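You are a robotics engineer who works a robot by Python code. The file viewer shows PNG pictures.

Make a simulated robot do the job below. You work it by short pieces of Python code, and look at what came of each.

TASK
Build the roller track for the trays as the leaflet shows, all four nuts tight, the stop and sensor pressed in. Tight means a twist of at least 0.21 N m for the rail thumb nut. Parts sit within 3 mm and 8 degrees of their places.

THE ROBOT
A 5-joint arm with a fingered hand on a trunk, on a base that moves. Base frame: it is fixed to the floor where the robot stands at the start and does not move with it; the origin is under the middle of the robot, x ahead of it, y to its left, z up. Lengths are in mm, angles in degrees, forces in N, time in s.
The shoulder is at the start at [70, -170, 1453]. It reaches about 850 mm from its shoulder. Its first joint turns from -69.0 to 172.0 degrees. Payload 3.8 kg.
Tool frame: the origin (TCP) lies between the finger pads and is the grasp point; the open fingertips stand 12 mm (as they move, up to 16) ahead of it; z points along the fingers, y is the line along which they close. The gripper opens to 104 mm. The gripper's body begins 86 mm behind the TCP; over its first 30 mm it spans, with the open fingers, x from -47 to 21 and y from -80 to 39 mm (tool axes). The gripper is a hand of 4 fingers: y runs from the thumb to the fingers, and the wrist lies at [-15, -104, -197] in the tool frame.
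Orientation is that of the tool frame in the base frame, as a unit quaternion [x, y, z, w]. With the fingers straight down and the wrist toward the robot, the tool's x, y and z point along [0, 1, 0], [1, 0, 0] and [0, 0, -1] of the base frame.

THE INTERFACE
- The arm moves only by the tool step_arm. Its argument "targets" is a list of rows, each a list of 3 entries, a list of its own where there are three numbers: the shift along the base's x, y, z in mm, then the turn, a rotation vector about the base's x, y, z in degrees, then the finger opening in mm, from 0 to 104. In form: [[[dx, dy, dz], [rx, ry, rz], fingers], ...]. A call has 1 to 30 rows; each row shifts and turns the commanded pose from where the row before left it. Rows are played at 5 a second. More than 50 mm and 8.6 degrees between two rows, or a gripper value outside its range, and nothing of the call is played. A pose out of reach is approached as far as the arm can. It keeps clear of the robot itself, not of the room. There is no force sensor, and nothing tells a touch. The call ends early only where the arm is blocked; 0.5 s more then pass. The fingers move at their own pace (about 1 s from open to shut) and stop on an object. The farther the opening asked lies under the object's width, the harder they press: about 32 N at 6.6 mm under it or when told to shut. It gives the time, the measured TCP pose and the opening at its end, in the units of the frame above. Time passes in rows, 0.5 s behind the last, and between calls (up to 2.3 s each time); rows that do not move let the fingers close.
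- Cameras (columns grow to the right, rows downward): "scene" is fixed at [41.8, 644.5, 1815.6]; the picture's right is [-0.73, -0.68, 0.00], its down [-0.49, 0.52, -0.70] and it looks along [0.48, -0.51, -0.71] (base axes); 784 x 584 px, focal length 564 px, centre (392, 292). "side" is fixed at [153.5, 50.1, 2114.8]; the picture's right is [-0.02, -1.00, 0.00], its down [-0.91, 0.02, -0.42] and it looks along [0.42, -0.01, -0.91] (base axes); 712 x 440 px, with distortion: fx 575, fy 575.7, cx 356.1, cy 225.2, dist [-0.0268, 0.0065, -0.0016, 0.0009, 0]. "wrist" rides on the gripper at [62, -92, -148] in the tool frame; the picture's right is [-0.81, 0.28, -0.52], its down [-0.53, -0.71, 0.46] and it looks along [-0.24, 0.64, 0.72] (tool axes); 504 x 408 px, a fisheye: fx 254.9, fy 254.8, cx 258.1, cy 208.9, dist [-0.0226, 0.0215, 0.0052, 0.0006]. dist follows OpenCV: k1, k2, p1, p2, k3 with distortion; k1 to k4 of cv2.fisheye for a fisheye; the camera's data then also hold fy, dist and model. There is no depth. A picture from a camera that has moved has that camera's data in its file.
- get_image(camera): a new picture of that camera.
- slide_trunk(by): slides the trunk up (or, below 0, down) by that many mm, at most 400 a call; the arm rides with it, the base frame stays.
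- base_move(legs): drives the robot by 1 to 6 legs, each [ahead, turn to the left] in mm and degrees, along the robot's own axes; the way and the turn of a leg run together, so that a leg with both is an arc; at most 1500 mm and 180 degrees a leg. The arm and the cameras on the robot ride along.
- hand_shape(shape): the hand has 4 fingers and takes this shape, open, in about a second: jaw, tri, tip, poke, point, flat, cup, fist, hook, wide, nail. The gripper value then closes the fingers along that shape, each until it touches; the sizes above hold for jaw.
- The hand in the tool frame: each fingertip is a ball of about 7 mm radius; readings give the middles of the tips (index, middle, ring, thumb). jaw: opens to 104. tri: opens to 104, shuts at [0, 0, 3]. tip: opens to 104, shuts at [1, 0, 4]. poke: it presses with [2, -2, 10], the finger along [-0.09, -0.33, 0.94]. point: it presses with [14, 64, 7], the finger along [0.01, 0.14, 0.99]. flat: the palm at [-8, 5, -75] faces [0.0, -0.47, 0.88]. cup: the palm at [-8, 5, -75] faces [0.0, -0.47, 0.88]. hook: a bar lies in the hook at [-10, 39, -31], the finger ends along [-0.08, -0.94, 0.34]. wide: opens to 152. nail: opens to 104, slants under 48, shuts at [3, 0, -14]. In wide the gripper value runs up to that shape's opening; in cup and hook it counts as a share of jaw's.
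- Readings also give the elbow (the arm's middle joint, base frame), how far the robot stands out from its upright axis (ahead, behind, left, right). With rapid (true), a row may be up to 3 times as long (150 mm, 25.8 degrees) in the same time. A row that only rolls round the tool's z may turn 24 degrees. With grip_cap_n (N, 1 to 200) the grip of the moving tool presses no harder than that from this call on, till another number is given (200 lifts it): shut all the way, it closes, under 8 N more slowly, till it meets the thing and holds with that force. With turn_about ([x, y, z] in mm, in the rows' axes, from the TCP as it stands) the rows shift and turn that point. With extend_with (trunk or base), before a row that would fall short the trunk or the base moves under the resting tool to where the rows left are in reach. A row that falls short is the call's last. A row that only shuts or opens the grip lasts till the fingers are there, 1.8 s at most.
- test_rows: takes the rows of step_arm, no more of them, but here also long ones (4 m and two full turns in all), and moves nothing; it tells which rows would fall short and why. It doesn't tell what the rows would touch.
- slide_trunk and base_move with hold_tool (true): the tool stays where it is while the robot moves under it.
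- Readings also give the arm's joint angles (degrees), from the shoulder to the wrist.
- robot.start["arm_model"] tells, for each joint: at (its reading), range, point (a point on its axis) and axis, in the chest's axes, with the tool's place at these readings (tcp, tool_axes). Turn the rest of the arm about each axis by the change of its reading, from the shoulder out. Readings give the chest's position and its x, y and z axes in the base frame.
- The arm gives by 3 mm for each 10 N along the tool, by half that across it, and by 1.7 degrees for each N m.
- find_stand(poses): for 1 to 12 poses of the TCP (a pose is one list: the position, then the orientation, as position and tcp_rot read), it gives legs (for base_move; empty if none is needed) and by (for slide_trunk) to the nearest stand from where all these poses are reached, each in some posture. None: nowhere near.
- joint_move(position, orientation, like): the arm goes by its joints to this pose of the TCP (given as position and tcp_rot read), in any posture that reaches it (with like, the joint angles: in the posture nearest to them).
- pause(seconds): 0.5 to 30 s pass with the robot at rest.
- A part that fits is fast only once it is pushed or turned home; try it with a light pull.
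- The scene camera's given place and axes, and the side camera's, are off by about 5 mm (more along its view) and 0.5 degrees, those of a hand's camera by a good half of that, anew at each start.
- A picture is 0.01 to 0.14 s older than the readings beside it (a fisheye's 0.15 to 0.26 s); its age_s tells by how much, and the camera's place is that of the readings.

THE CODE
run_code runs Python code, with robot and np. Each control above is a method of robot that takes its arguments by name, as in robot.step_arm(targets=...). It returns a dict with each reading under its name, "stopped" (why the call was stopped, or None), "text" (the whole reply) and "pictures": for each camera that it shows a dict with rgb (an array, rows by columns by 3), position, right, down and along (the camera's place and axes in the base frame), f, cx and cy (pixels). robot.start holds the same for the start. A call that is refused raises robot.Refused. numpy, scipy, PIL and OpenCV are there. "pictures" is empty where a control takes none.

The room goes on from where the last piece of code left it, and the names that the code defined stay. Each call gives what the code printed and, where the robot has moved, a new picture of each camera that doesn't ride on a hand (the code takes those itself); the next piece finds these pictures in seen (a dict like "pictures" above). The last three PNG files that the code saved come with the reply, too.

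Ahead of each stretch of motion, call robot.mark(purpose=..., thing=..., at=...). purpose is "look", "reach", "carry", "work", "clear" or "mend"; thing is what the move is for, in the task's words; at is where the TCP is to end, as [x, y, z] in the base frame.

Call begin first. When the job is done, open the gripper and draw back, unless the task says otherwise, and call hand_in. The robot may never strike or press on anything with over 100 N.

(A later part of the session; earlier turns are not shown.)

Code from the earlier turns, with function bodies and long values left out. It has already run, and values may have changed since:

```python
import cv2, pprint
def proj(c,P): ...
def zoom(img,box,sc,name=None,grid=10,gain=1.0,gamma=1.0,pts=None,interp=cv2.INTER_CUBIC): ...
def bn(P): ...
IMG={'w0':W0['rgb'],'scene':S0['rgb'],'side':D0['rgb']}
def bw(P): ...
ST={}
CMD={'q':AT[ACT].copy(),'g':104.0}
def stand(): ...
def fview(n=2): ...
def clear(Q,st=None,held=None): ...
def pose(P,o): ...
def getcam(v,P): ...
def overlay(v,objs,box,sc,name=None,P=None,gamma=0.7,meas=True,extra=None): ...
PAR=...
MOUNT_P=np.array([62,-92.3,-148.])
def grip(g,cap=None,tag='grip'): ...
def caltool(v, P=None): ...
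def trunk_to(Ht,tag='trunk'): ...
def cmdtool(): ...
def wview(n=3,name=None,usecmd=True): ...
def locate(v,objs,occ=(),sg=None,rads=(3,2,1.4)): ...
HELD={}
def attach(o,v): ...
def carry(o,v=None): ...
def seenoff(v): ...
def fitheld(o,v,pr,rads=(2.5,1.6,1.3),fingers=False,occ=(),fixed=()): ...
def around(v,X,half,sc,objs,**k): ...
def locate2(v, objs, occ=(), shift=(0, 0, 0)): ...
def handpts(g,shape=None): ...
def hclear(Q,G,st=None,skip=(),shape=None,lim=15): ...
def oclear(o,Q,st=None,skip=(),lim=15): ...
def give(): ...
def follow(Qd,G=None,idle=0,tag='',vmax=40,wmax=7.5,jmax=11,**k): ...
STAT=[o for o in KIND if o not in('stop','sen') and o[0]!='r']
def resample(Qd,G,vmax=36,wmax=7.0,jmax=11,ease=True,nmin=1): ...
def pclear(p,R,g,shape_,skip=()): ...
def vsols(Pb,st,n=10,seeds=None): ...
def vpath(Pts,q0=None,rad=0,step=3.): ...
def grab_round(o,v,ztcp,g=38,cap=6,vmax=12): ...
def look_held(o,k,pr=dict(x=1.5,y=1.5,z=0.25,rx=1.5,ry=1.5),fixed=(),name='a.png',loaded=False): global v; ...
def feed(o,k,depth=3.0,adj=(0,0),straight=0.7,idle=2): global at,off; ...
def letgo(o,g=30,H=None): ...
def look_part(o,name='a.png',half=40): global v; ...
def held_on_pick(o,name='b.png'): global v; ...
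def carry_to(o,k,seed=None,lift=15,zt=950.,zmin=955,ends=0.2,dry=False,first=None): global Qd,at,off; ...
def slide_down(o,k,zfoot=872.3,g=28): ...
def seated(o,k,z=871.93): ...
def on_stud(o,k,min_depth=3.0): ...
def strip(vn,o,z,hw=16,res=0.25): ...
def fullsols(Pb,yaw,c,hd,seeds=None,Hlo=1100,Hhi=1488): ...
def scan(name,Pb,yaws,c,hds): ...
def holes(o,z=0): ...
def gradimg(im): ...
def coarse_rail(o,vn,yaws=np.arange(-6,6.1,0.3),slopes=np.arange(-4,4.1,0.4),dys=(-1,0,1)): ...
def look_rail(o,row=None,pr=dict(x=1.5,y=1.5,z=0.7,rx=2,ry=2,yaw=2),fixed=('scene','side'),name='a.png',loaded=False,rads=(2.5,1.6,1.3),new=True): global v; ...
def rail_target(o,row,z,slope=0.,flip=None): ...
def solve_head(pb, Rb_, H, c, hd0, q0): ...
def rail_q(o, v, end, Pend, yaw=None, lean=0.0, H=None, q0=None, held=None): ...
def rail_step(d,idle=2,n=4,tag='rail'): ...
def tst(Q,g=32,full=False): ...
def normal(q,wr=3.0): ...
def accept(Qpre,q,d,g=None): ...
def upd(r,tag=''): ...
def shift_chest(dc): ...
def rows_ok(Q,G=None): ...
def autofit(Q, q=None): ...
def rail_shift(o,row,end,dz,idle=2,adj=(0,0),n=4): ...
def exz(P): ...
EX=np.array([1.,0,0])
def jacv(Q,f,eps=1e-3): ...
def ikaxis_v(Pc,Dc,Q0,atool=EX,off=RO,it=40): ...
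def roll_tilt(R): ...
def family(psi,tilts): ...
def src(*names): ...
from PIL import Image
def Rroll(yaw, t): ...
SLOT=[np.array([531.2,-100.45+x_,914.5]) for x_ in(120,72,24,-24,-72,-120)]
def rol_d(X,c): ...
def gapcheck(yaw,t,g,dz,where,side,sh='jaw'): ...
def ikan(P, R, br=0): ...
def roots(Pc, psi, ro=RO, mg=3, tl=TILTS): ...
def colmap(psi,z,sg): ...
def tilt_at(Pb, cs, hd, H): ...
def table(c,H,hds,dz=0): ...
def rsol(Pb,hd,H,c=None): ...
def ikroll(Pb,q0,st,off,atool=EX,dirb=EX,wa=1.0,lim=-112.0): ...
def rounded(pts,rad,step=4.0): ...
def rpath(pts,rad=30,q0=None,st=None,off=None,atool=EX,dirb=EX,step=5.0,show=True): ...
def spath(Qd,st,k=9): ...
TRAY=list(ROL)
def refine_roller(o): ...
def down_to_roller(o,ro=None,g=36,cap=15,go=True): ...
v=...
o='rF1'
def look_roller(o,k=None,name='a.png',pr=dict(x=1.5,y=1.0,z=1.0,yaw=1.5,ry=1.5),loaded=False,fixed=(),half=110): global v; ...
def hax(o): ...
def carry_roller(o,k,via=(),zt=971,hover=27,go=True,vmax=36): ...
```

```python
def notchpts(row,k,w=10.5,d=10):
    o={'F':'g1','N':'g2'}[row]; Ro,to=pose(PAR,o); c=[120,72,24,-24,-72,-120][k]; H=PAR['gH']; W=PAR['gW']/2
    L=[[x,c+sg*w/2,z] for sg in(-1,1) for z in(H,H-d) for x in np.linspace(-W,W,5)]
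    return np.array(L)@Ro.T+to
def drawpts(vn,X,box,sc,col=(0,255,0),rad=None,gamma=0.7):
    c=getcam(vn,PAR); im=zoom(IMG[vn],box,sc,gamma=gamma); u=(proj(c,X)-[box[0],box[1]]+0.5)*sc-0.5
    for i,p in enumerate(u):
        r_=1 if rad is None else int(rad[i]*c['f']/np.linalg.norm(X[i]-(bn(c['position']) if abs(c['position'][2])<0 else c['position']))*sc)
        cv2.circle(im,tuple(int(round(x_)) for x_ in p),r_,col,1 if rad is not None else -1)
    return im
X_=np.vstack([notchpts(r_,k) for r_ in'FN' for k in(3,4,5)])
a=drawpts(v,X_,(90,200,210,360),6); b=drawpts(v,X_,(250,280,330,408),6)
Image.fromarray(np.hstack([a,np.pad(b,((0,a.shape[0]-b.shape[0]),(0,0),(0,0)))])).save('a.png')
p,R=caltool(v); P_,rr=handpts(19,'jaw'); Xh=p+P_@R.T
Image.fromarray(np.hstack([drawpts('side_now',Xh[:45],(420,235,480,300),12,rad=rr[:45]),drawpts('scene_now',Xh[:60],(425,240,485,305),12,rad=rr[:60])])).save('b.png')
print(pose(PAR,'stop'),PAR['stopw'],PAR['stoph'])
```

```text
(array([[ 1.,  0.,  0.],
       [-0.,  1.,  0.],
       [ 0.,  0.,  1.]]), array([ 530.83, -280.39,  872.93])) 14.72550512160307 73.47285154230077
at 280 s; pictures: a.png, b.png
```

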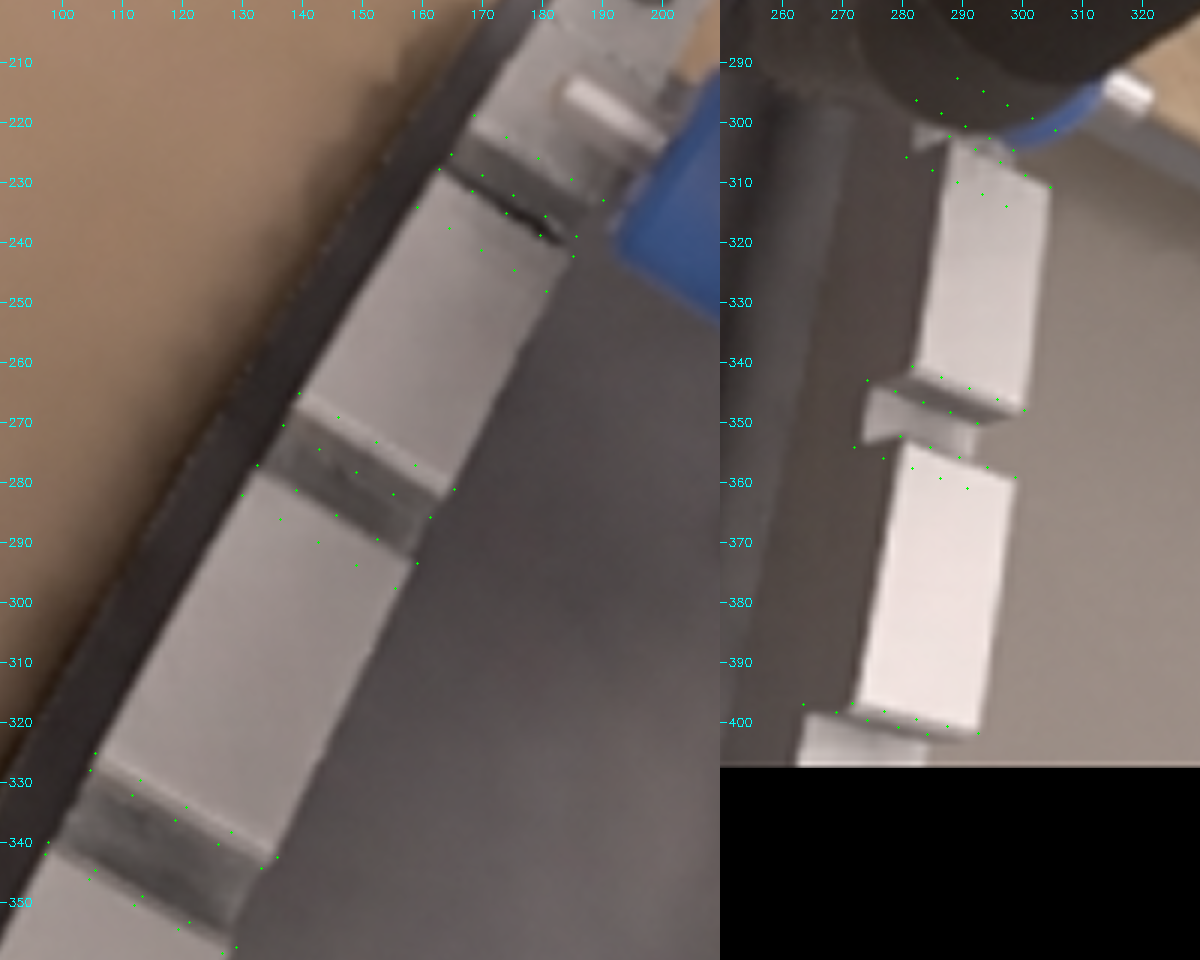

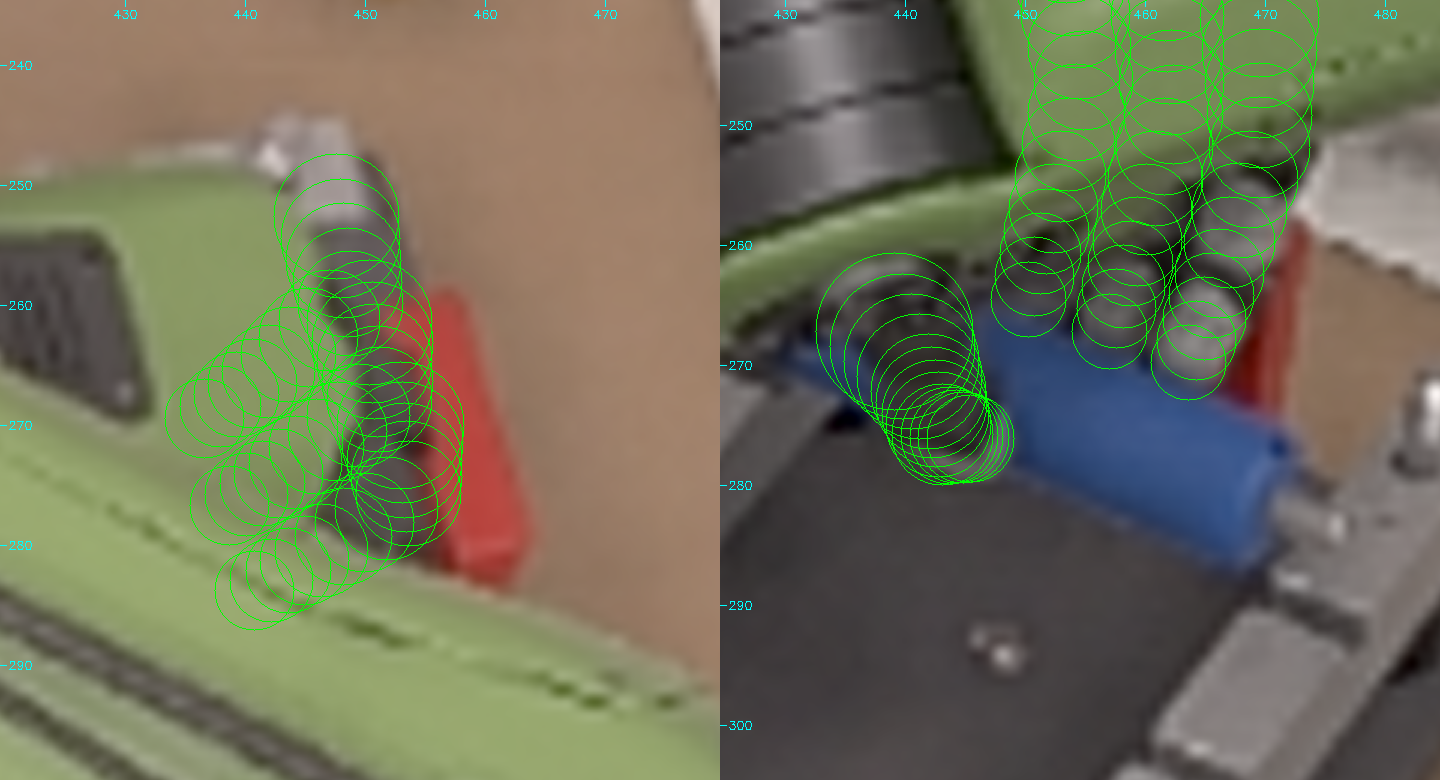

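```python
SLOT=[np.array([531.2,-100.15+x_,915.2]) for x_ in(120,72,24,-24,-72,-120)]; SDIR=np.array([1,-0.005,0.]); SDIR/=np.linalg.norm(SDIR)
def lower_roller(o,k,dz=0.3,go=True,vmax=9,adj_=(0,0)):
    dp,dR=seenoff(v); S=SLOT[k]+np.r_[adj_,dz]-dp; z0=pose(PAR,o)[1][2]-dp[2]
    Qd=rpath([np.r_[S[:2],min(z0-3,S[2]+21)],S] if z0-S[2]>10 else [S],rad=3,off=HELD[o][1],atool=hax(o),dirb=dR.T@SDIR,step=1.0)
    print(hclear(Qd,20,stand()+np.r_[dp[:2],0,dp[2]],skip=(o,),lim=8))
    Q,G=resample(Qd,np.zeros(len(Qd)),vmax=vmax); ok=rows_ok(Q); print(len(Q),ok)
    if go and ok.startswith('every'): follow(Qd,0,idle=1,tag='lower '+o,vmax=vmax); return True
    return Qd
if lower_roller('rF1',5) is True:
    print(ST['fingertips']); look_roller('rF1',5,half=96)
```

```text
path 28 miss 0.00 axis 0.0 end 0.00 q end [ -20.2   33.6   93.5 -104.4  130.6] tilt 8.4
{'stop': 7.2}
5 every row is in reach
t 282.6 stand [  93.5   34.5   38.2 1485.9] tcp [ 534.5 -220.1  922.8] yaw -90.2 grip 18.5 | r-c [-0.4 -0.   0.6] dq [-0.2 -0.   0.2  0.1  0.6] flex 0.0
[[5.2, 15.4, 3.9], [-11.0, 16.8, 3.6], [-27.6, 16.2, -0.3], [-0.9, -18.4, 3.2]]
w110 n {'plate': 19, 'slot': 5, 'scR': 5, 'stFR': 13, 'n3': 38, 'n4': 34, 'stop': 29, 'g1': 19, 'g2': 20, 'rF2': 58, 'rF3': 42, 'rN1': 42, 'rN2': 40, 'rN3': 25} 
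   seen tcp [ 534.69 -219.15  923.67] seen-cmd [-0.27  0.9   1.44] [-0.   -0.49 -0.13] sd [0.12 0.13 0.14 0.02 0.03 0.02]
fit n=34 med|r|=0.32 rF1.x=530.39(0.13) rF1.y=-219.81(0.55) rF1.z=53.17(0.71) rF1.yaw=-1.79(0.34) rF1.ry=-0.85(0.36)
held rF1 origin in tool [-4.1  -0.58  8.67] axis z in tool [ -2.11  13.51 -55.64] x-axis angle 1.75
   moved in hand [-0.95  0.3  -0.52] axis yaw -1.82 slope 0.68 in tool [-4.1 -0.6  8.7] give 0.6
   roller - slot [-0.81  0.34 -0.09] ends [-0.8 -1.6  0.6] [-0.8  2.3 -0.8]
at 283 s; pictures: scene, side, a.png
```

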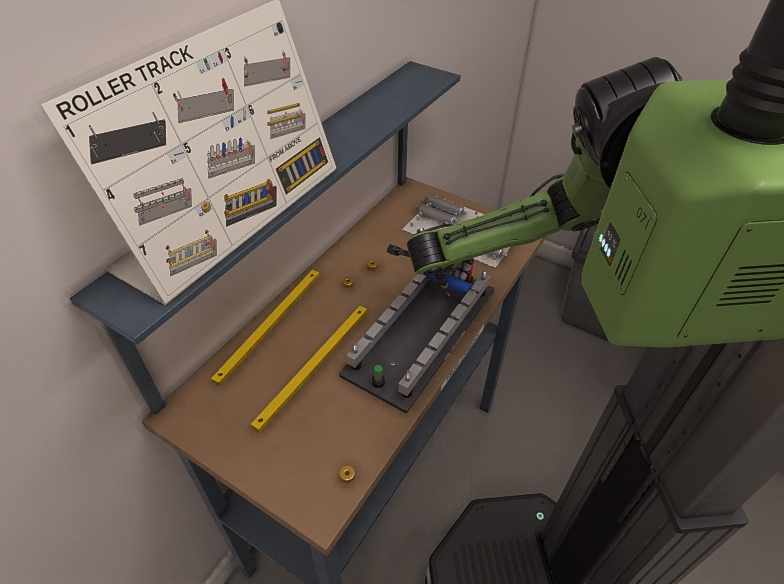

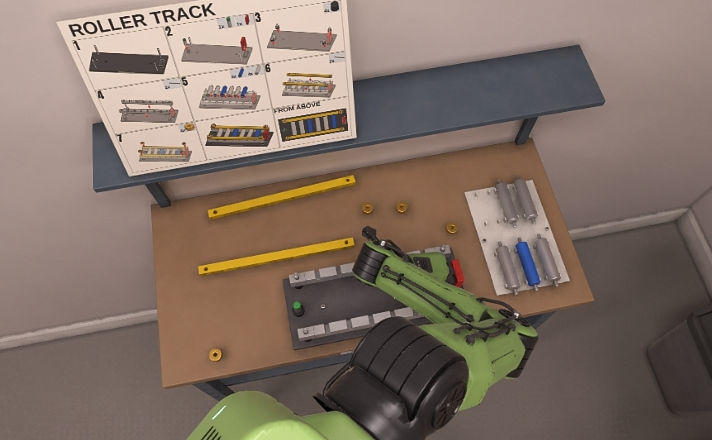

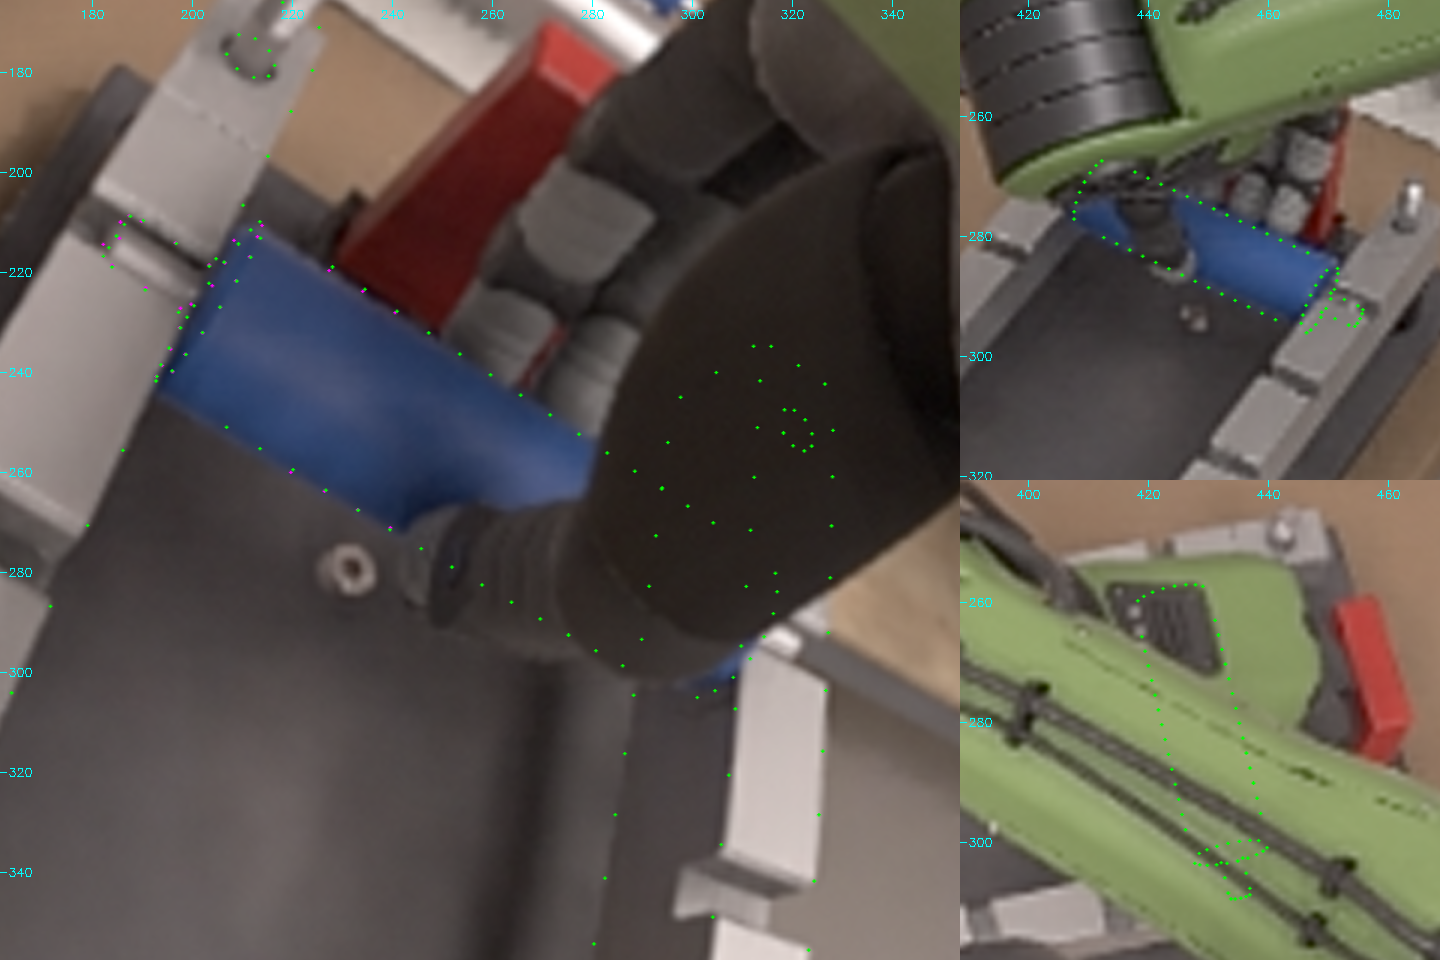

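```python
RO=np.array([-3,0,5.0])
def set_placed(o,k):
    PAR[o+'.x'],PAR[o+'.y'],PAR[o+'.z']=float(pose(PAR,o)[1][0]),SLOT[k][1],SLOT[k][2]-PAR['zb']; PAR[o+'.yaw']=-0.28; PAR[o+'.rx']=PAR[o+'.ry']=0.
    PLACED[o]=k
PLACED={}
def vcentre(off=None):
    p,R=cmdtool(); return p+R@(RO if off is None else off)
def leave_to(o,k,nxt,g=33,gn=36,via=(),zt=974,hover=32,go=True,out=None,end=None):
    set_placed(o,k); P0=vcentre(); T_=pose(PAR,nxt)[1] if end is None else np.array(end,float)
    up=[np.r_[P0[:2],zt]] if out is None else [P0+out,np.r_[(P0+out*1.3)[:2],zt]]
    pts=up+list(via)+([np.r_[T_[:2],zt],T_+[0,0,hover]] if end is None else [T_])
    Qd=rpath(pts,rad=[20]*len(up)+[60]*len(via)+([45] if end is None else [])); n=len(Qd); G=np.r_[np.full(10,g),np.linspace(g,gn,n-10)]
    print(clear(Qd),'first',hclear(Qd[:12],G[:12],lim=8),'rest',hclear(Qd[12:],G[12:],lim=14))
    Q,G_=resample(Qd,G,vmax=36); ok=rows_ok(Q,G_); print(len(Q),ok)
    if go and ok.startswith('every'):
        robot.mark(purpose='clear',thing=NAME(o),at=bw(np.r_[P0[:2],zt]).round(0).tolist()); grip(g)
        if nxt: robot.mark(purpose='reach',thing=NAME(nxt),at=bw(pose(PAR,nxt)[1]+[3,1,5]).round(0).tolist())
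        follow(Qd,G,idle=2 if end is None else 0,tag='to '+str(nxt),vmax=36); return True
    return Qd
NAME=lambda o:('blue roller' if o in('rF1','rN2') else 'grey roller')
def look_pick(o,name='a.png'):
    global v
    v=wview(); fview(); locate(v,STAT+TRAY); ok=refine_roller(o); around(v,pose(PAR,o)[1],100,5,TRAY,name=name); return ok
if leave_to('rF1',5,'rN1') is True:
    print(look_pick('rN1'))
    Image.fromarray(np.hstack([around('scene_now',SLOT[5],50,7,['rF1'],meas=False),around('side_now',SLOT[5],50,7,['rF1'],meas=False)])).save('b.png')
```

```text
path 58 miss 0.15 axis 2.3 end 0.00 q end [-28.4  43.6  72.2 -84.9 134.9] tilt 21.9
{'bench': 83} first {'stop': 3.2, 'rF1': 1.5} rest {'stop': 11.9, 'rN1': 12.4}
10 every row is in reach
t 283.9 stand [  93.5   34.5   38.2 1485.9] tcp [ 534.7 -220.2  922.7] yaw -90.2 grip 32.9 | r-c [-0.2 -0.2  0.5] dq [-0.2 -0.   0.1  0.1  0.6] flex -0.1
tips [[5.4, 24.7, 3.5], [-11.5, 24.2, 4.2], [-28.6, 24.5, 0.4], [0.4, -25.2, 2.6]]
t 286.4 stand [  93.4   34.3   38.2 1485.9] tcp [ 536.8 -411.   916.3] yaw -90.5 grip 35.2 | r-c [-2.8 -0.   1.9] dq [-0.4 -0.1  0.6 -0.4  0.7] flex 0.1
w111 n {'plate': 5, 'n4': 27, 'rF2': 58, 'rF3': 46, 'rN1': 42, 'rN2': 36, 'rN3': 32} 
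   seen tcp [ 538.79 -410.69  915.65] seen-cmd [-0.85  0.3   1.21] [-0.03 -0.15 -0.2 ] sd [0.22 0.19 0.14 0.04 0.05 0.03]
fit n=40 med|r|=0.32 rN1.x=536.75(0.10) rN1.y=-413.09(0.15) rN1.yaw=0.23(0.21)
rN1 moved [ 0.11 -0.23  0.  ] yaw 0.23 40
True
at 286 s; pictures: scene, side, a.png, b.png
```

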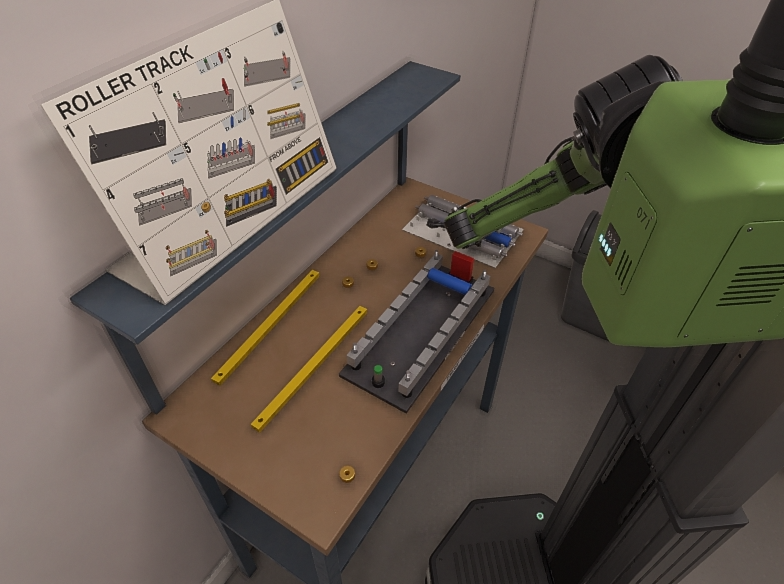

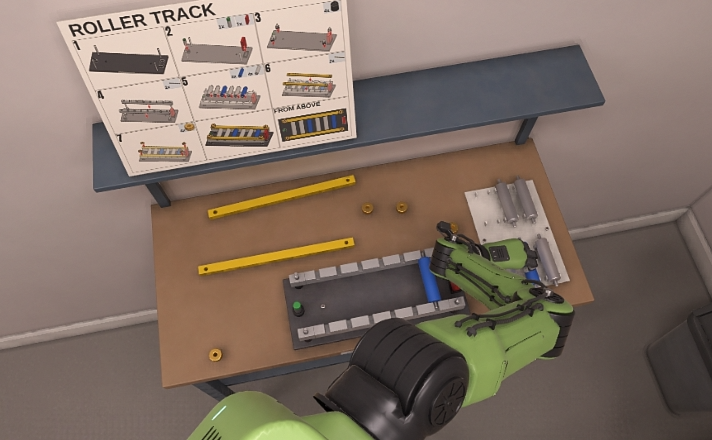

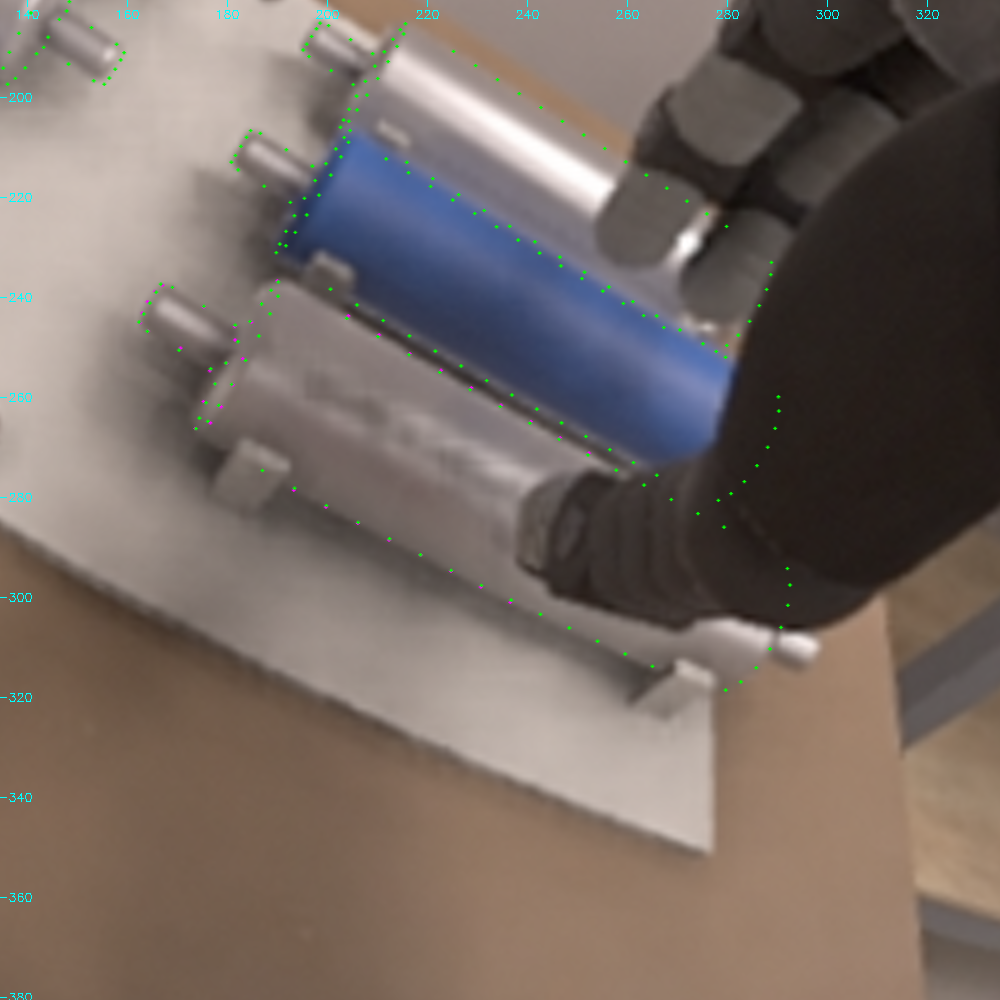

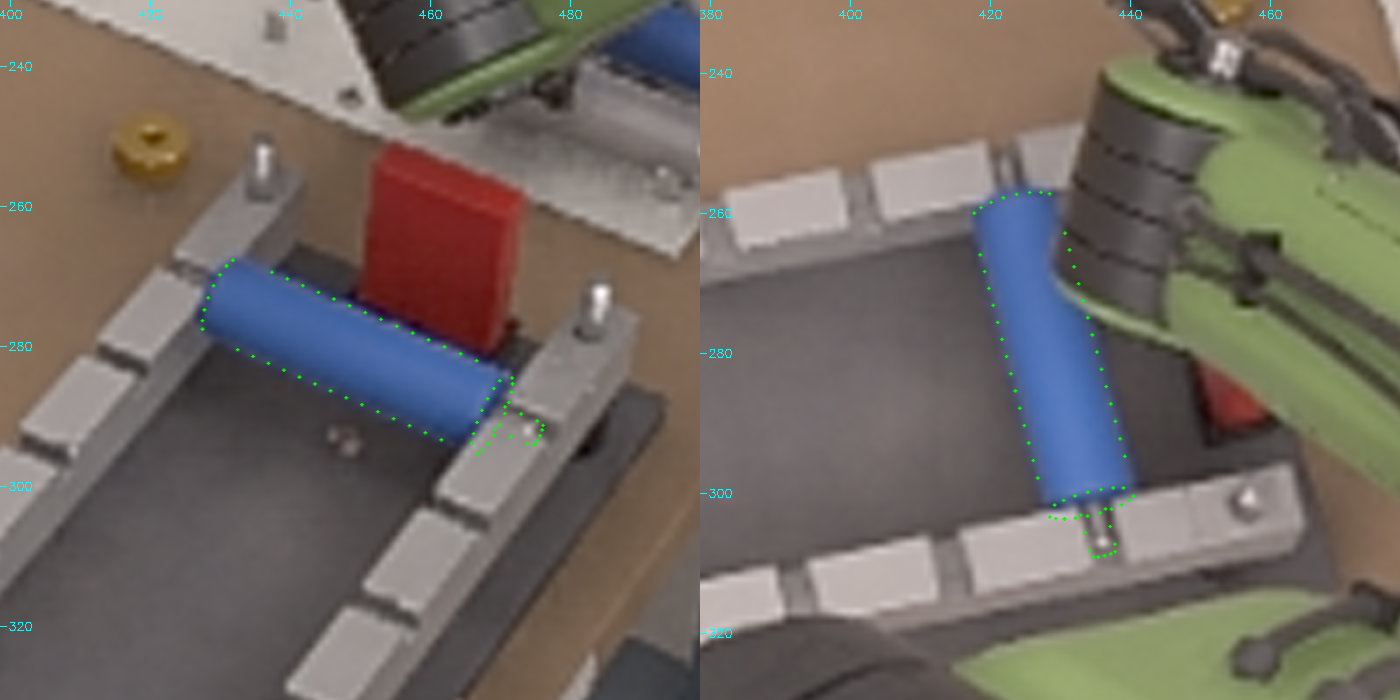

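```python
STAT.append('rF1')
def take(o,ro,cap=15):
    global v
    res=down_to_roller(o,ro=np.array(ro,float),cap=cap)
    if res is True:
        TRAY.remove(o); v=wview(); locate(v,STAT+TRAY,occ=(o,)); fitheld(o,v,dict(x=1,y=1,z=0.3,yaw=0.5,ry=0.3),fingers=True); attach(o,v)
        around(v,pose(PAR,o)[1],100,5,[o]+TRAY,name='a.png'); return True
take('rN1',[-3,0,5.5])
```

```text
path 11 miss 0.00 axis 0.0 end 0.00 q end [-24.9  41.3  64.2 -76.5 132.7] tilt 17.8
{'rN1': 3.1, 'rN2': 4.5, 'bench': 2.2}
5 every row is in reach
t 288.3 stand [  93.4   34.3   38.2 1485.9] tcp [ 540.3 -409.9  882.5] yaw -89.5 grip 29.4 | r-c [-0.3  1.8  0.7] dq [-0.4 -0.1  0.5  0.1  0.4] flex -0.2
t 289.2 stand [  93.4   34.3   38.2 1485.9] tcp [ 538.1 -410.8  882.6] yaw -89.4 grip 25.0 | r-c [-2.5  0.9  0.8] dq [-0.5  0.   0.6  0.1  0.4] flex -0.0
tips [[5.0, 18.2, 3.1], [-11.2, 19.0, 2.7], [-26.9, 18.0, 0.0], [-0.4, -17.6, 2.4]]
t 289.6 stand [  93.4   34.3   38.2 1485.9] tcp [ 538.2 -410.8  882.7] yaw -89.4 grip 24.8 | r-c [-2.4  0.9  0.9] dq [-0.5  0.   0.6  0.1  0.4] flex -0.2
tips [[5.0, 18.2, 3.1], [-11.2, 19.0, 2.7], [-28.4, 17.2, -0.9], [-0.4, -17.6, 2.4]]
w112 n {'plate': 4, 'n4': 30, 'rF2': 60, 'rF3': 42, 'rN2': 27, 'rN3': 26} 
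   seen tcp [ 541.1  -410.6   882.49] seen-cmd [0.51 1.09 0.66] [ 0.02 -0.   -0.03] sd [0.24 0.19 0.13 0.04 0.06 0.05]
fit n=31 med|r|=0.31 rN1.x=537.18(0.09) rN1.y=-412.75(0.36) rN1.z=15.95(0.28) rN1.yaw=0.18(0.31) rN1.ry=-0.11(0.23)
held rN1 origin in tool [-3.93  0.62  5.03] axis z in tool [ -0.26  17.47 -54.57] x-axis angle 0.29
at 290 s; pictures: scene, side, a.png
```

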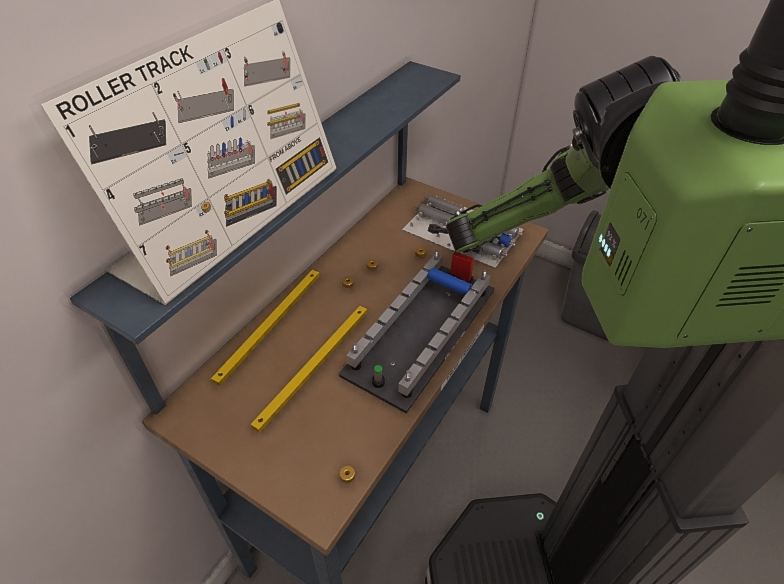

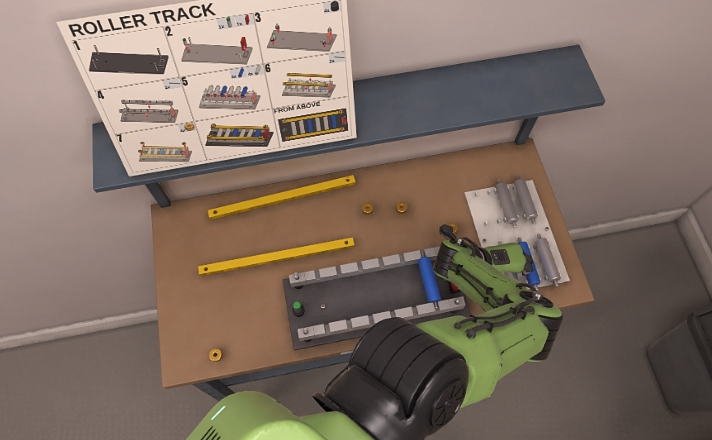

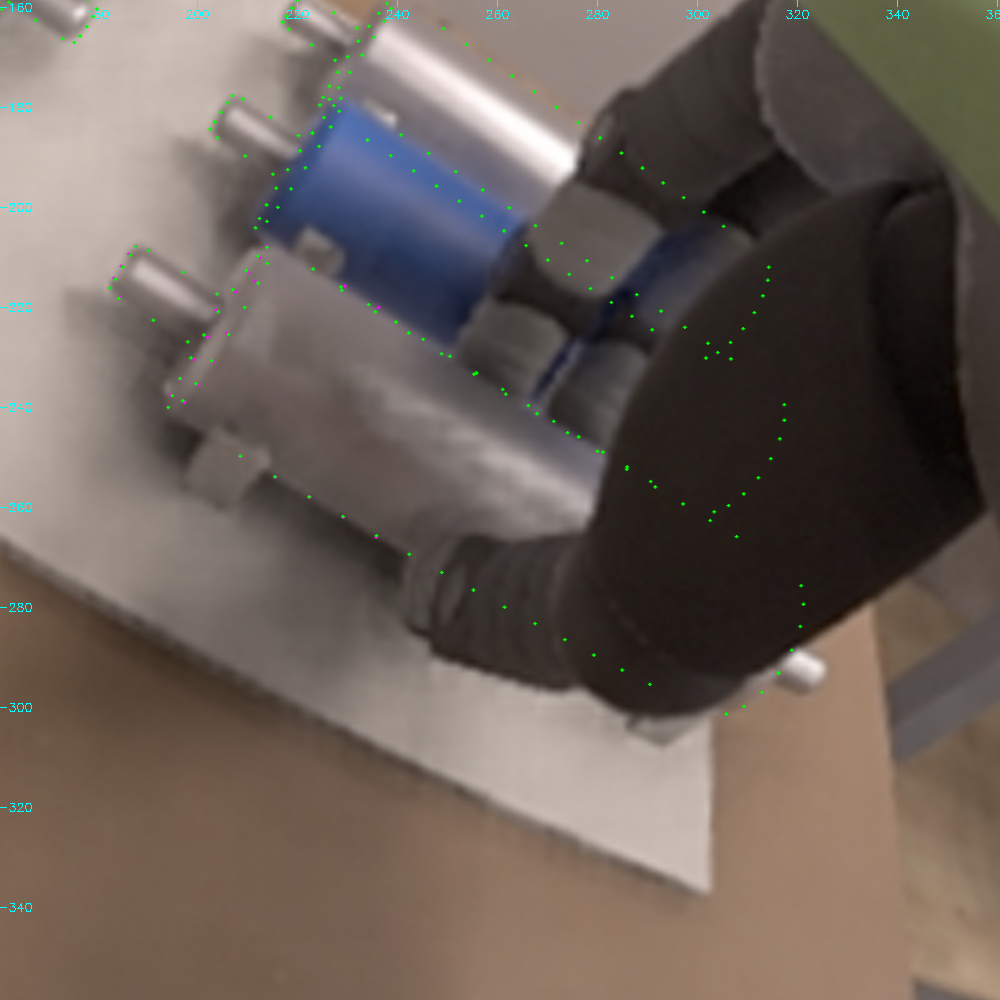

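```python
o='rN1'
robot.mark(purpose='carry',thing='grey roller',at=bw(SLOT[0]+[4,-1,6]).round(0).tolist())
P0=vcentre(HELD[o][1]); Qd=rpath([P0+[0,0,36]],off=HELD[o][1],atool=hax(o),step=3); follow(Qd,0,tag='lift',vmax=16); print(ST['fingertips'])
look_roller(o,half=96)
Qd=carry_roller(o,0,via=[(534,-385,975),(531,-250,975)],zt=962,go=False)
```

```text
path 13 miss 0.00 axis 0.0 end 0.00 q end [-28.6  43.9  72.7 -85.5 134.6] tilt 22.3
t 290.9 stand [  93.4   34.3   38.2 1485.9] tcp [ 539.8 -410.8  919. ] yaw -89.8 grip 24.8 | r-c [-0.8  0.6  1.4] dq [-0.3  0.1  0.4 -0.1  0.5] flex -0.1
[[6.7, 18.5, 3.3], [-11.2, 19.0, 2.7], [-28.4, 17.2, -0.9], [1.2, -17.7, 2.5]]
w113 n {'plate': 4, 'n4': 23, 'rF2': 58, 'rF3': 45, 'rN2': 22, 'rN3': 27} 
   seen tcp [ 540.89 -410.76  918.13] seen-cmd [0.27 0.59 0.49] [-0.02 -0.15 -0.08] sd [0.26 0.23 0.14 0.04 0.06 0.05]
fit n=25 med|r|=0.23 rN1.x=537.53(0.10) rN1.y=-413.11(0.73) rN1.z=52.22(0.65) rN1.yaw=-0.88(0.40) rN1.ry=-0.29(0.49)
held rN1 origin in tool [-3.36  0.65  4.57] axis z in tool [ -0.4   17.47 -54.57] x-axis angle 1.09
   moved in hand [0.57 0.15 0.44] axis yaw -0.86 slope 0.36 in tool [-3.4  0.7  4.6] give 1.4
path 95 miss 0.23 axis 4.3 end 0.00 q end [  -6.4   14.9  104.7 -109.6  127.7] tilt -18.2
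{'bench': 86} hand {} roller {'g1': 8.4, 'g2': 8.6}
15 every row is in reach
at 291 s; pictures: scene, side, a.png
```

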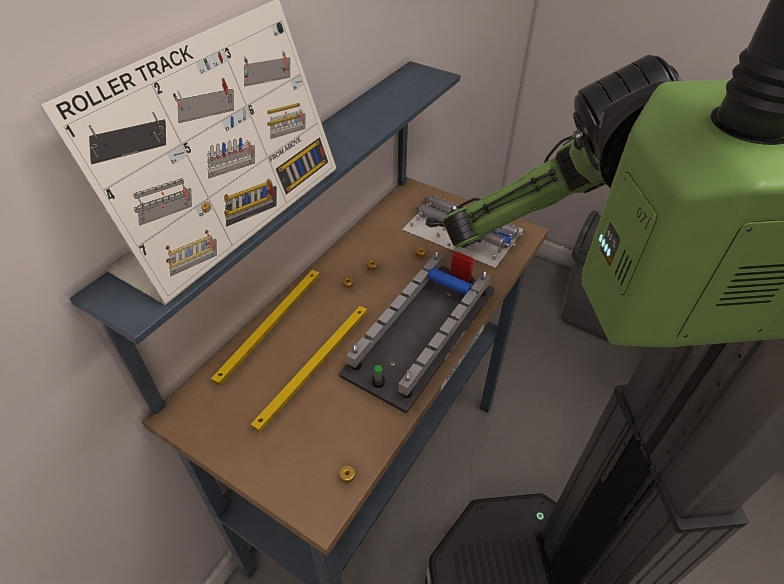

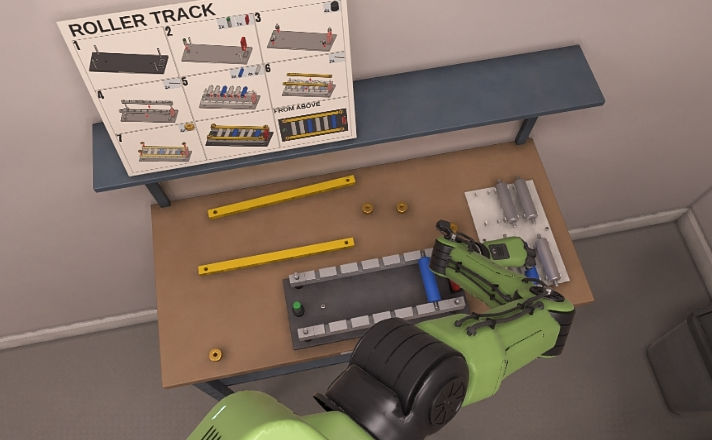

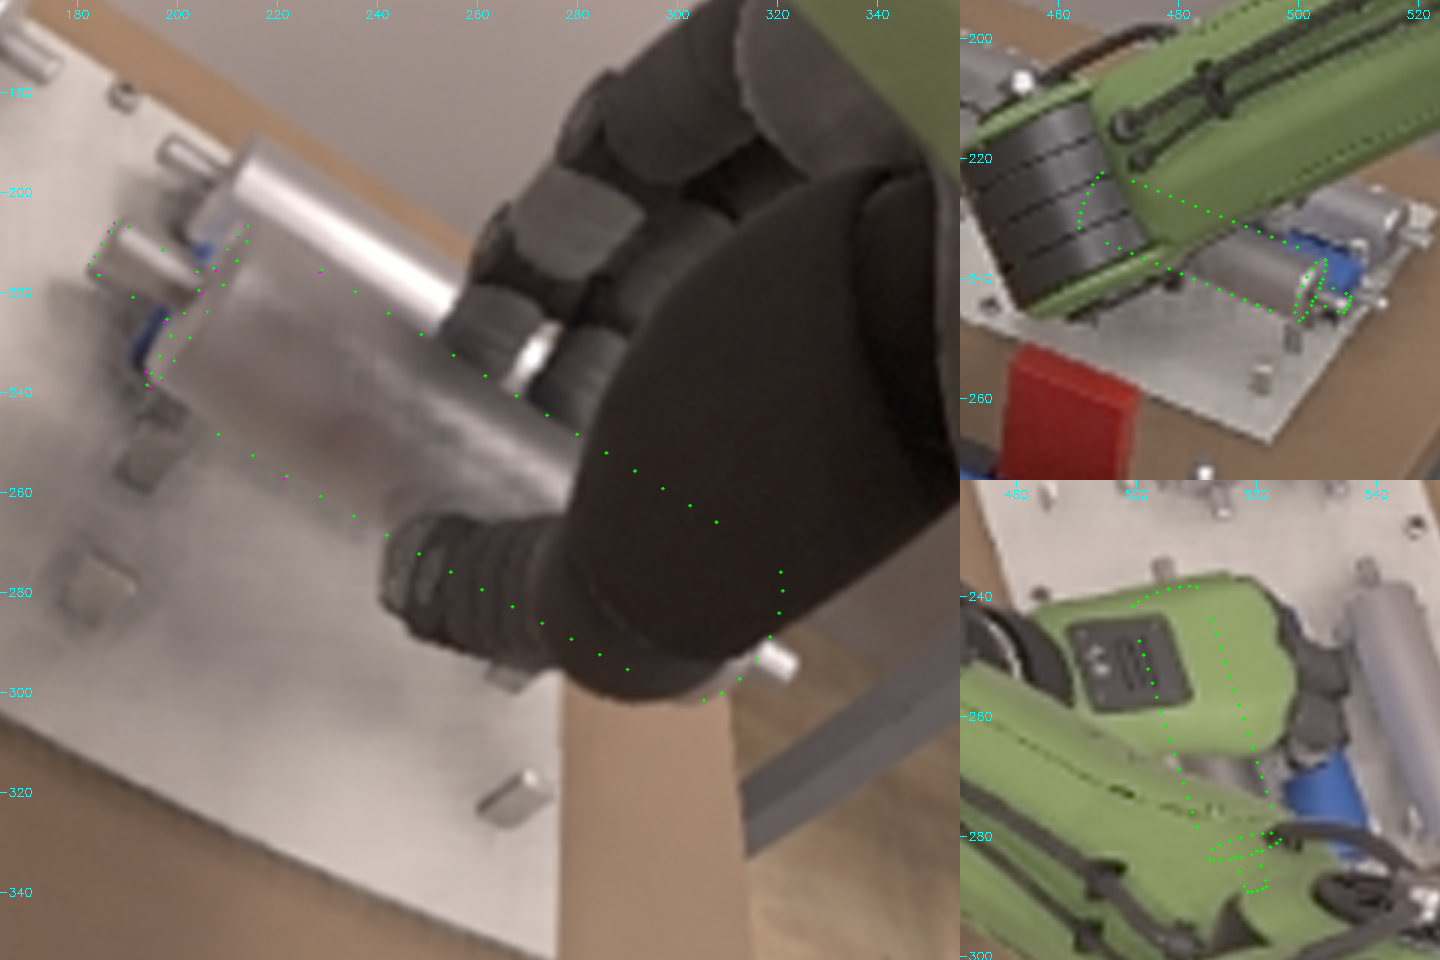

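```python
def axlepts(o):
    Ro,to=pose(PAR,o); ax=Ro[:,0]*np.sign(Ro[0,0]); c=getcam(v,PAR); out=[]
    cb=caltool(v); pc=cb[0]+cb[1]@MOUNT_P
    e=np.cross(ax,to-pc); e/=np.linalg.norm(e)
    for x_ in(-65.7,-62,-58,-54,54,58,62,65.7):
        for sg in(-1,1): out.append(to+ax*x_+sg*4*e)
    return np.array(out)
def detail(o,k,name='b.png'):
    Ro,to=pose(PAR,o); c=getcam(v,PAR); ims=[]
    for sg,row in((1,'F'),(-1,'N')):
        u=proj(c,to+[sg*58,0,0])[0].round().astype(int); box=(u[0]-30,u[1]-22,u[0]+30,u[1]+38)
        im=drawpts(v,axlepts(o),box,11); uu=(proj(c,notchpts(row,k,9.4,9))-[box[0],box[1]]+0.5)*11-0.5
        for p in uu: cv2.circle(im,tuple(int(round(x_)) for x_ in p),2,(255,255,0),-1)
        ims.append(im)
    Image.fromarray(np.hstack(ims)).save(name)
PRR=dict(x=1.5,y=0.7,z=0.7,yaw=0.8,ry=0.8)
if carry_roller(o,0,via=[(534,-385,975),(531,-250,975)],zt=962) is True:
    print(ST['fingertips']); look_roller(o,0,half=120,pr=PRR); detail(o,0)
```

```text
path 95 miss 0.23 axis 4.3 end 0.00 q end [  -6.4   14.9  104.7 -109.6  127.7] tilt -18.2
{'bench': 86} hand {} roller {'g1': 8.4, 'g2': 8.6}
15 every row is in reach
t 294.7 stand [  93.4   34.3   38.2 1485.9] tcp [533.9  20.9 946.8] yaw -89.5 grip 23.9 | r-c [-0.7  1.8  0. ] dq [-0.1 -0.1 -0.1  0.2  0.3] flex -0.3
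[[5.3, 19.4, 3.3], [-11.2, 19.0, 2.7], [-28.4, 17.2, -0.9], [0.0, -17.7, 2.3]]
w114 n {'plate': 45, 'sock': 29, 'scR': 9, 'stFL': 15, 'stNL': 15, 'stFR': 14, 'stNR': 14, 'n2': 42, 'n3': 40, 'n4': 41, 'y1': 76, 'y2': 55, 'sen': 26, 'stop': 36, 'sp1': 12, 'g1': 67, 'g2': 39, 'rF1': 46, 'rF2': 30, 'rF3': 14, 'rN2': 42, 'rN3': 24} 
   seen tcp [534.88  21.28 947.43] seen-cmd [0.33 2.2  0.68] [ 0.31 -0.31 -0.19] sd [0.09 0.11 0.07 0.02 0.02 0.01]
fit n=27 med|r|=0.21 rN1.x=532.24(0.12) rN1.y=22.33(0.22) rN1.z=81.20(0.61) rN1.yaw=-1.27(0.32) rN1.ry=-0.82(0.34)
held rN1 origin in tool [-2.67  0.34  4.39] axis z in tool [ -0.68  17.47 -54.57] x-axis angle 1.88
   moved in hand [0.68 0.25 0.27] axis yaw -1.28 slope 0.01 in tool [-2.7  0.3  4.4] give 0.0
   roller - slot [ 1.04  2.48 27.94] ends [ 1.   1.1 28. ] [ 1.1  3.9 27.9]
at 295 s; pictures: scene, side, a.png, b.png
```

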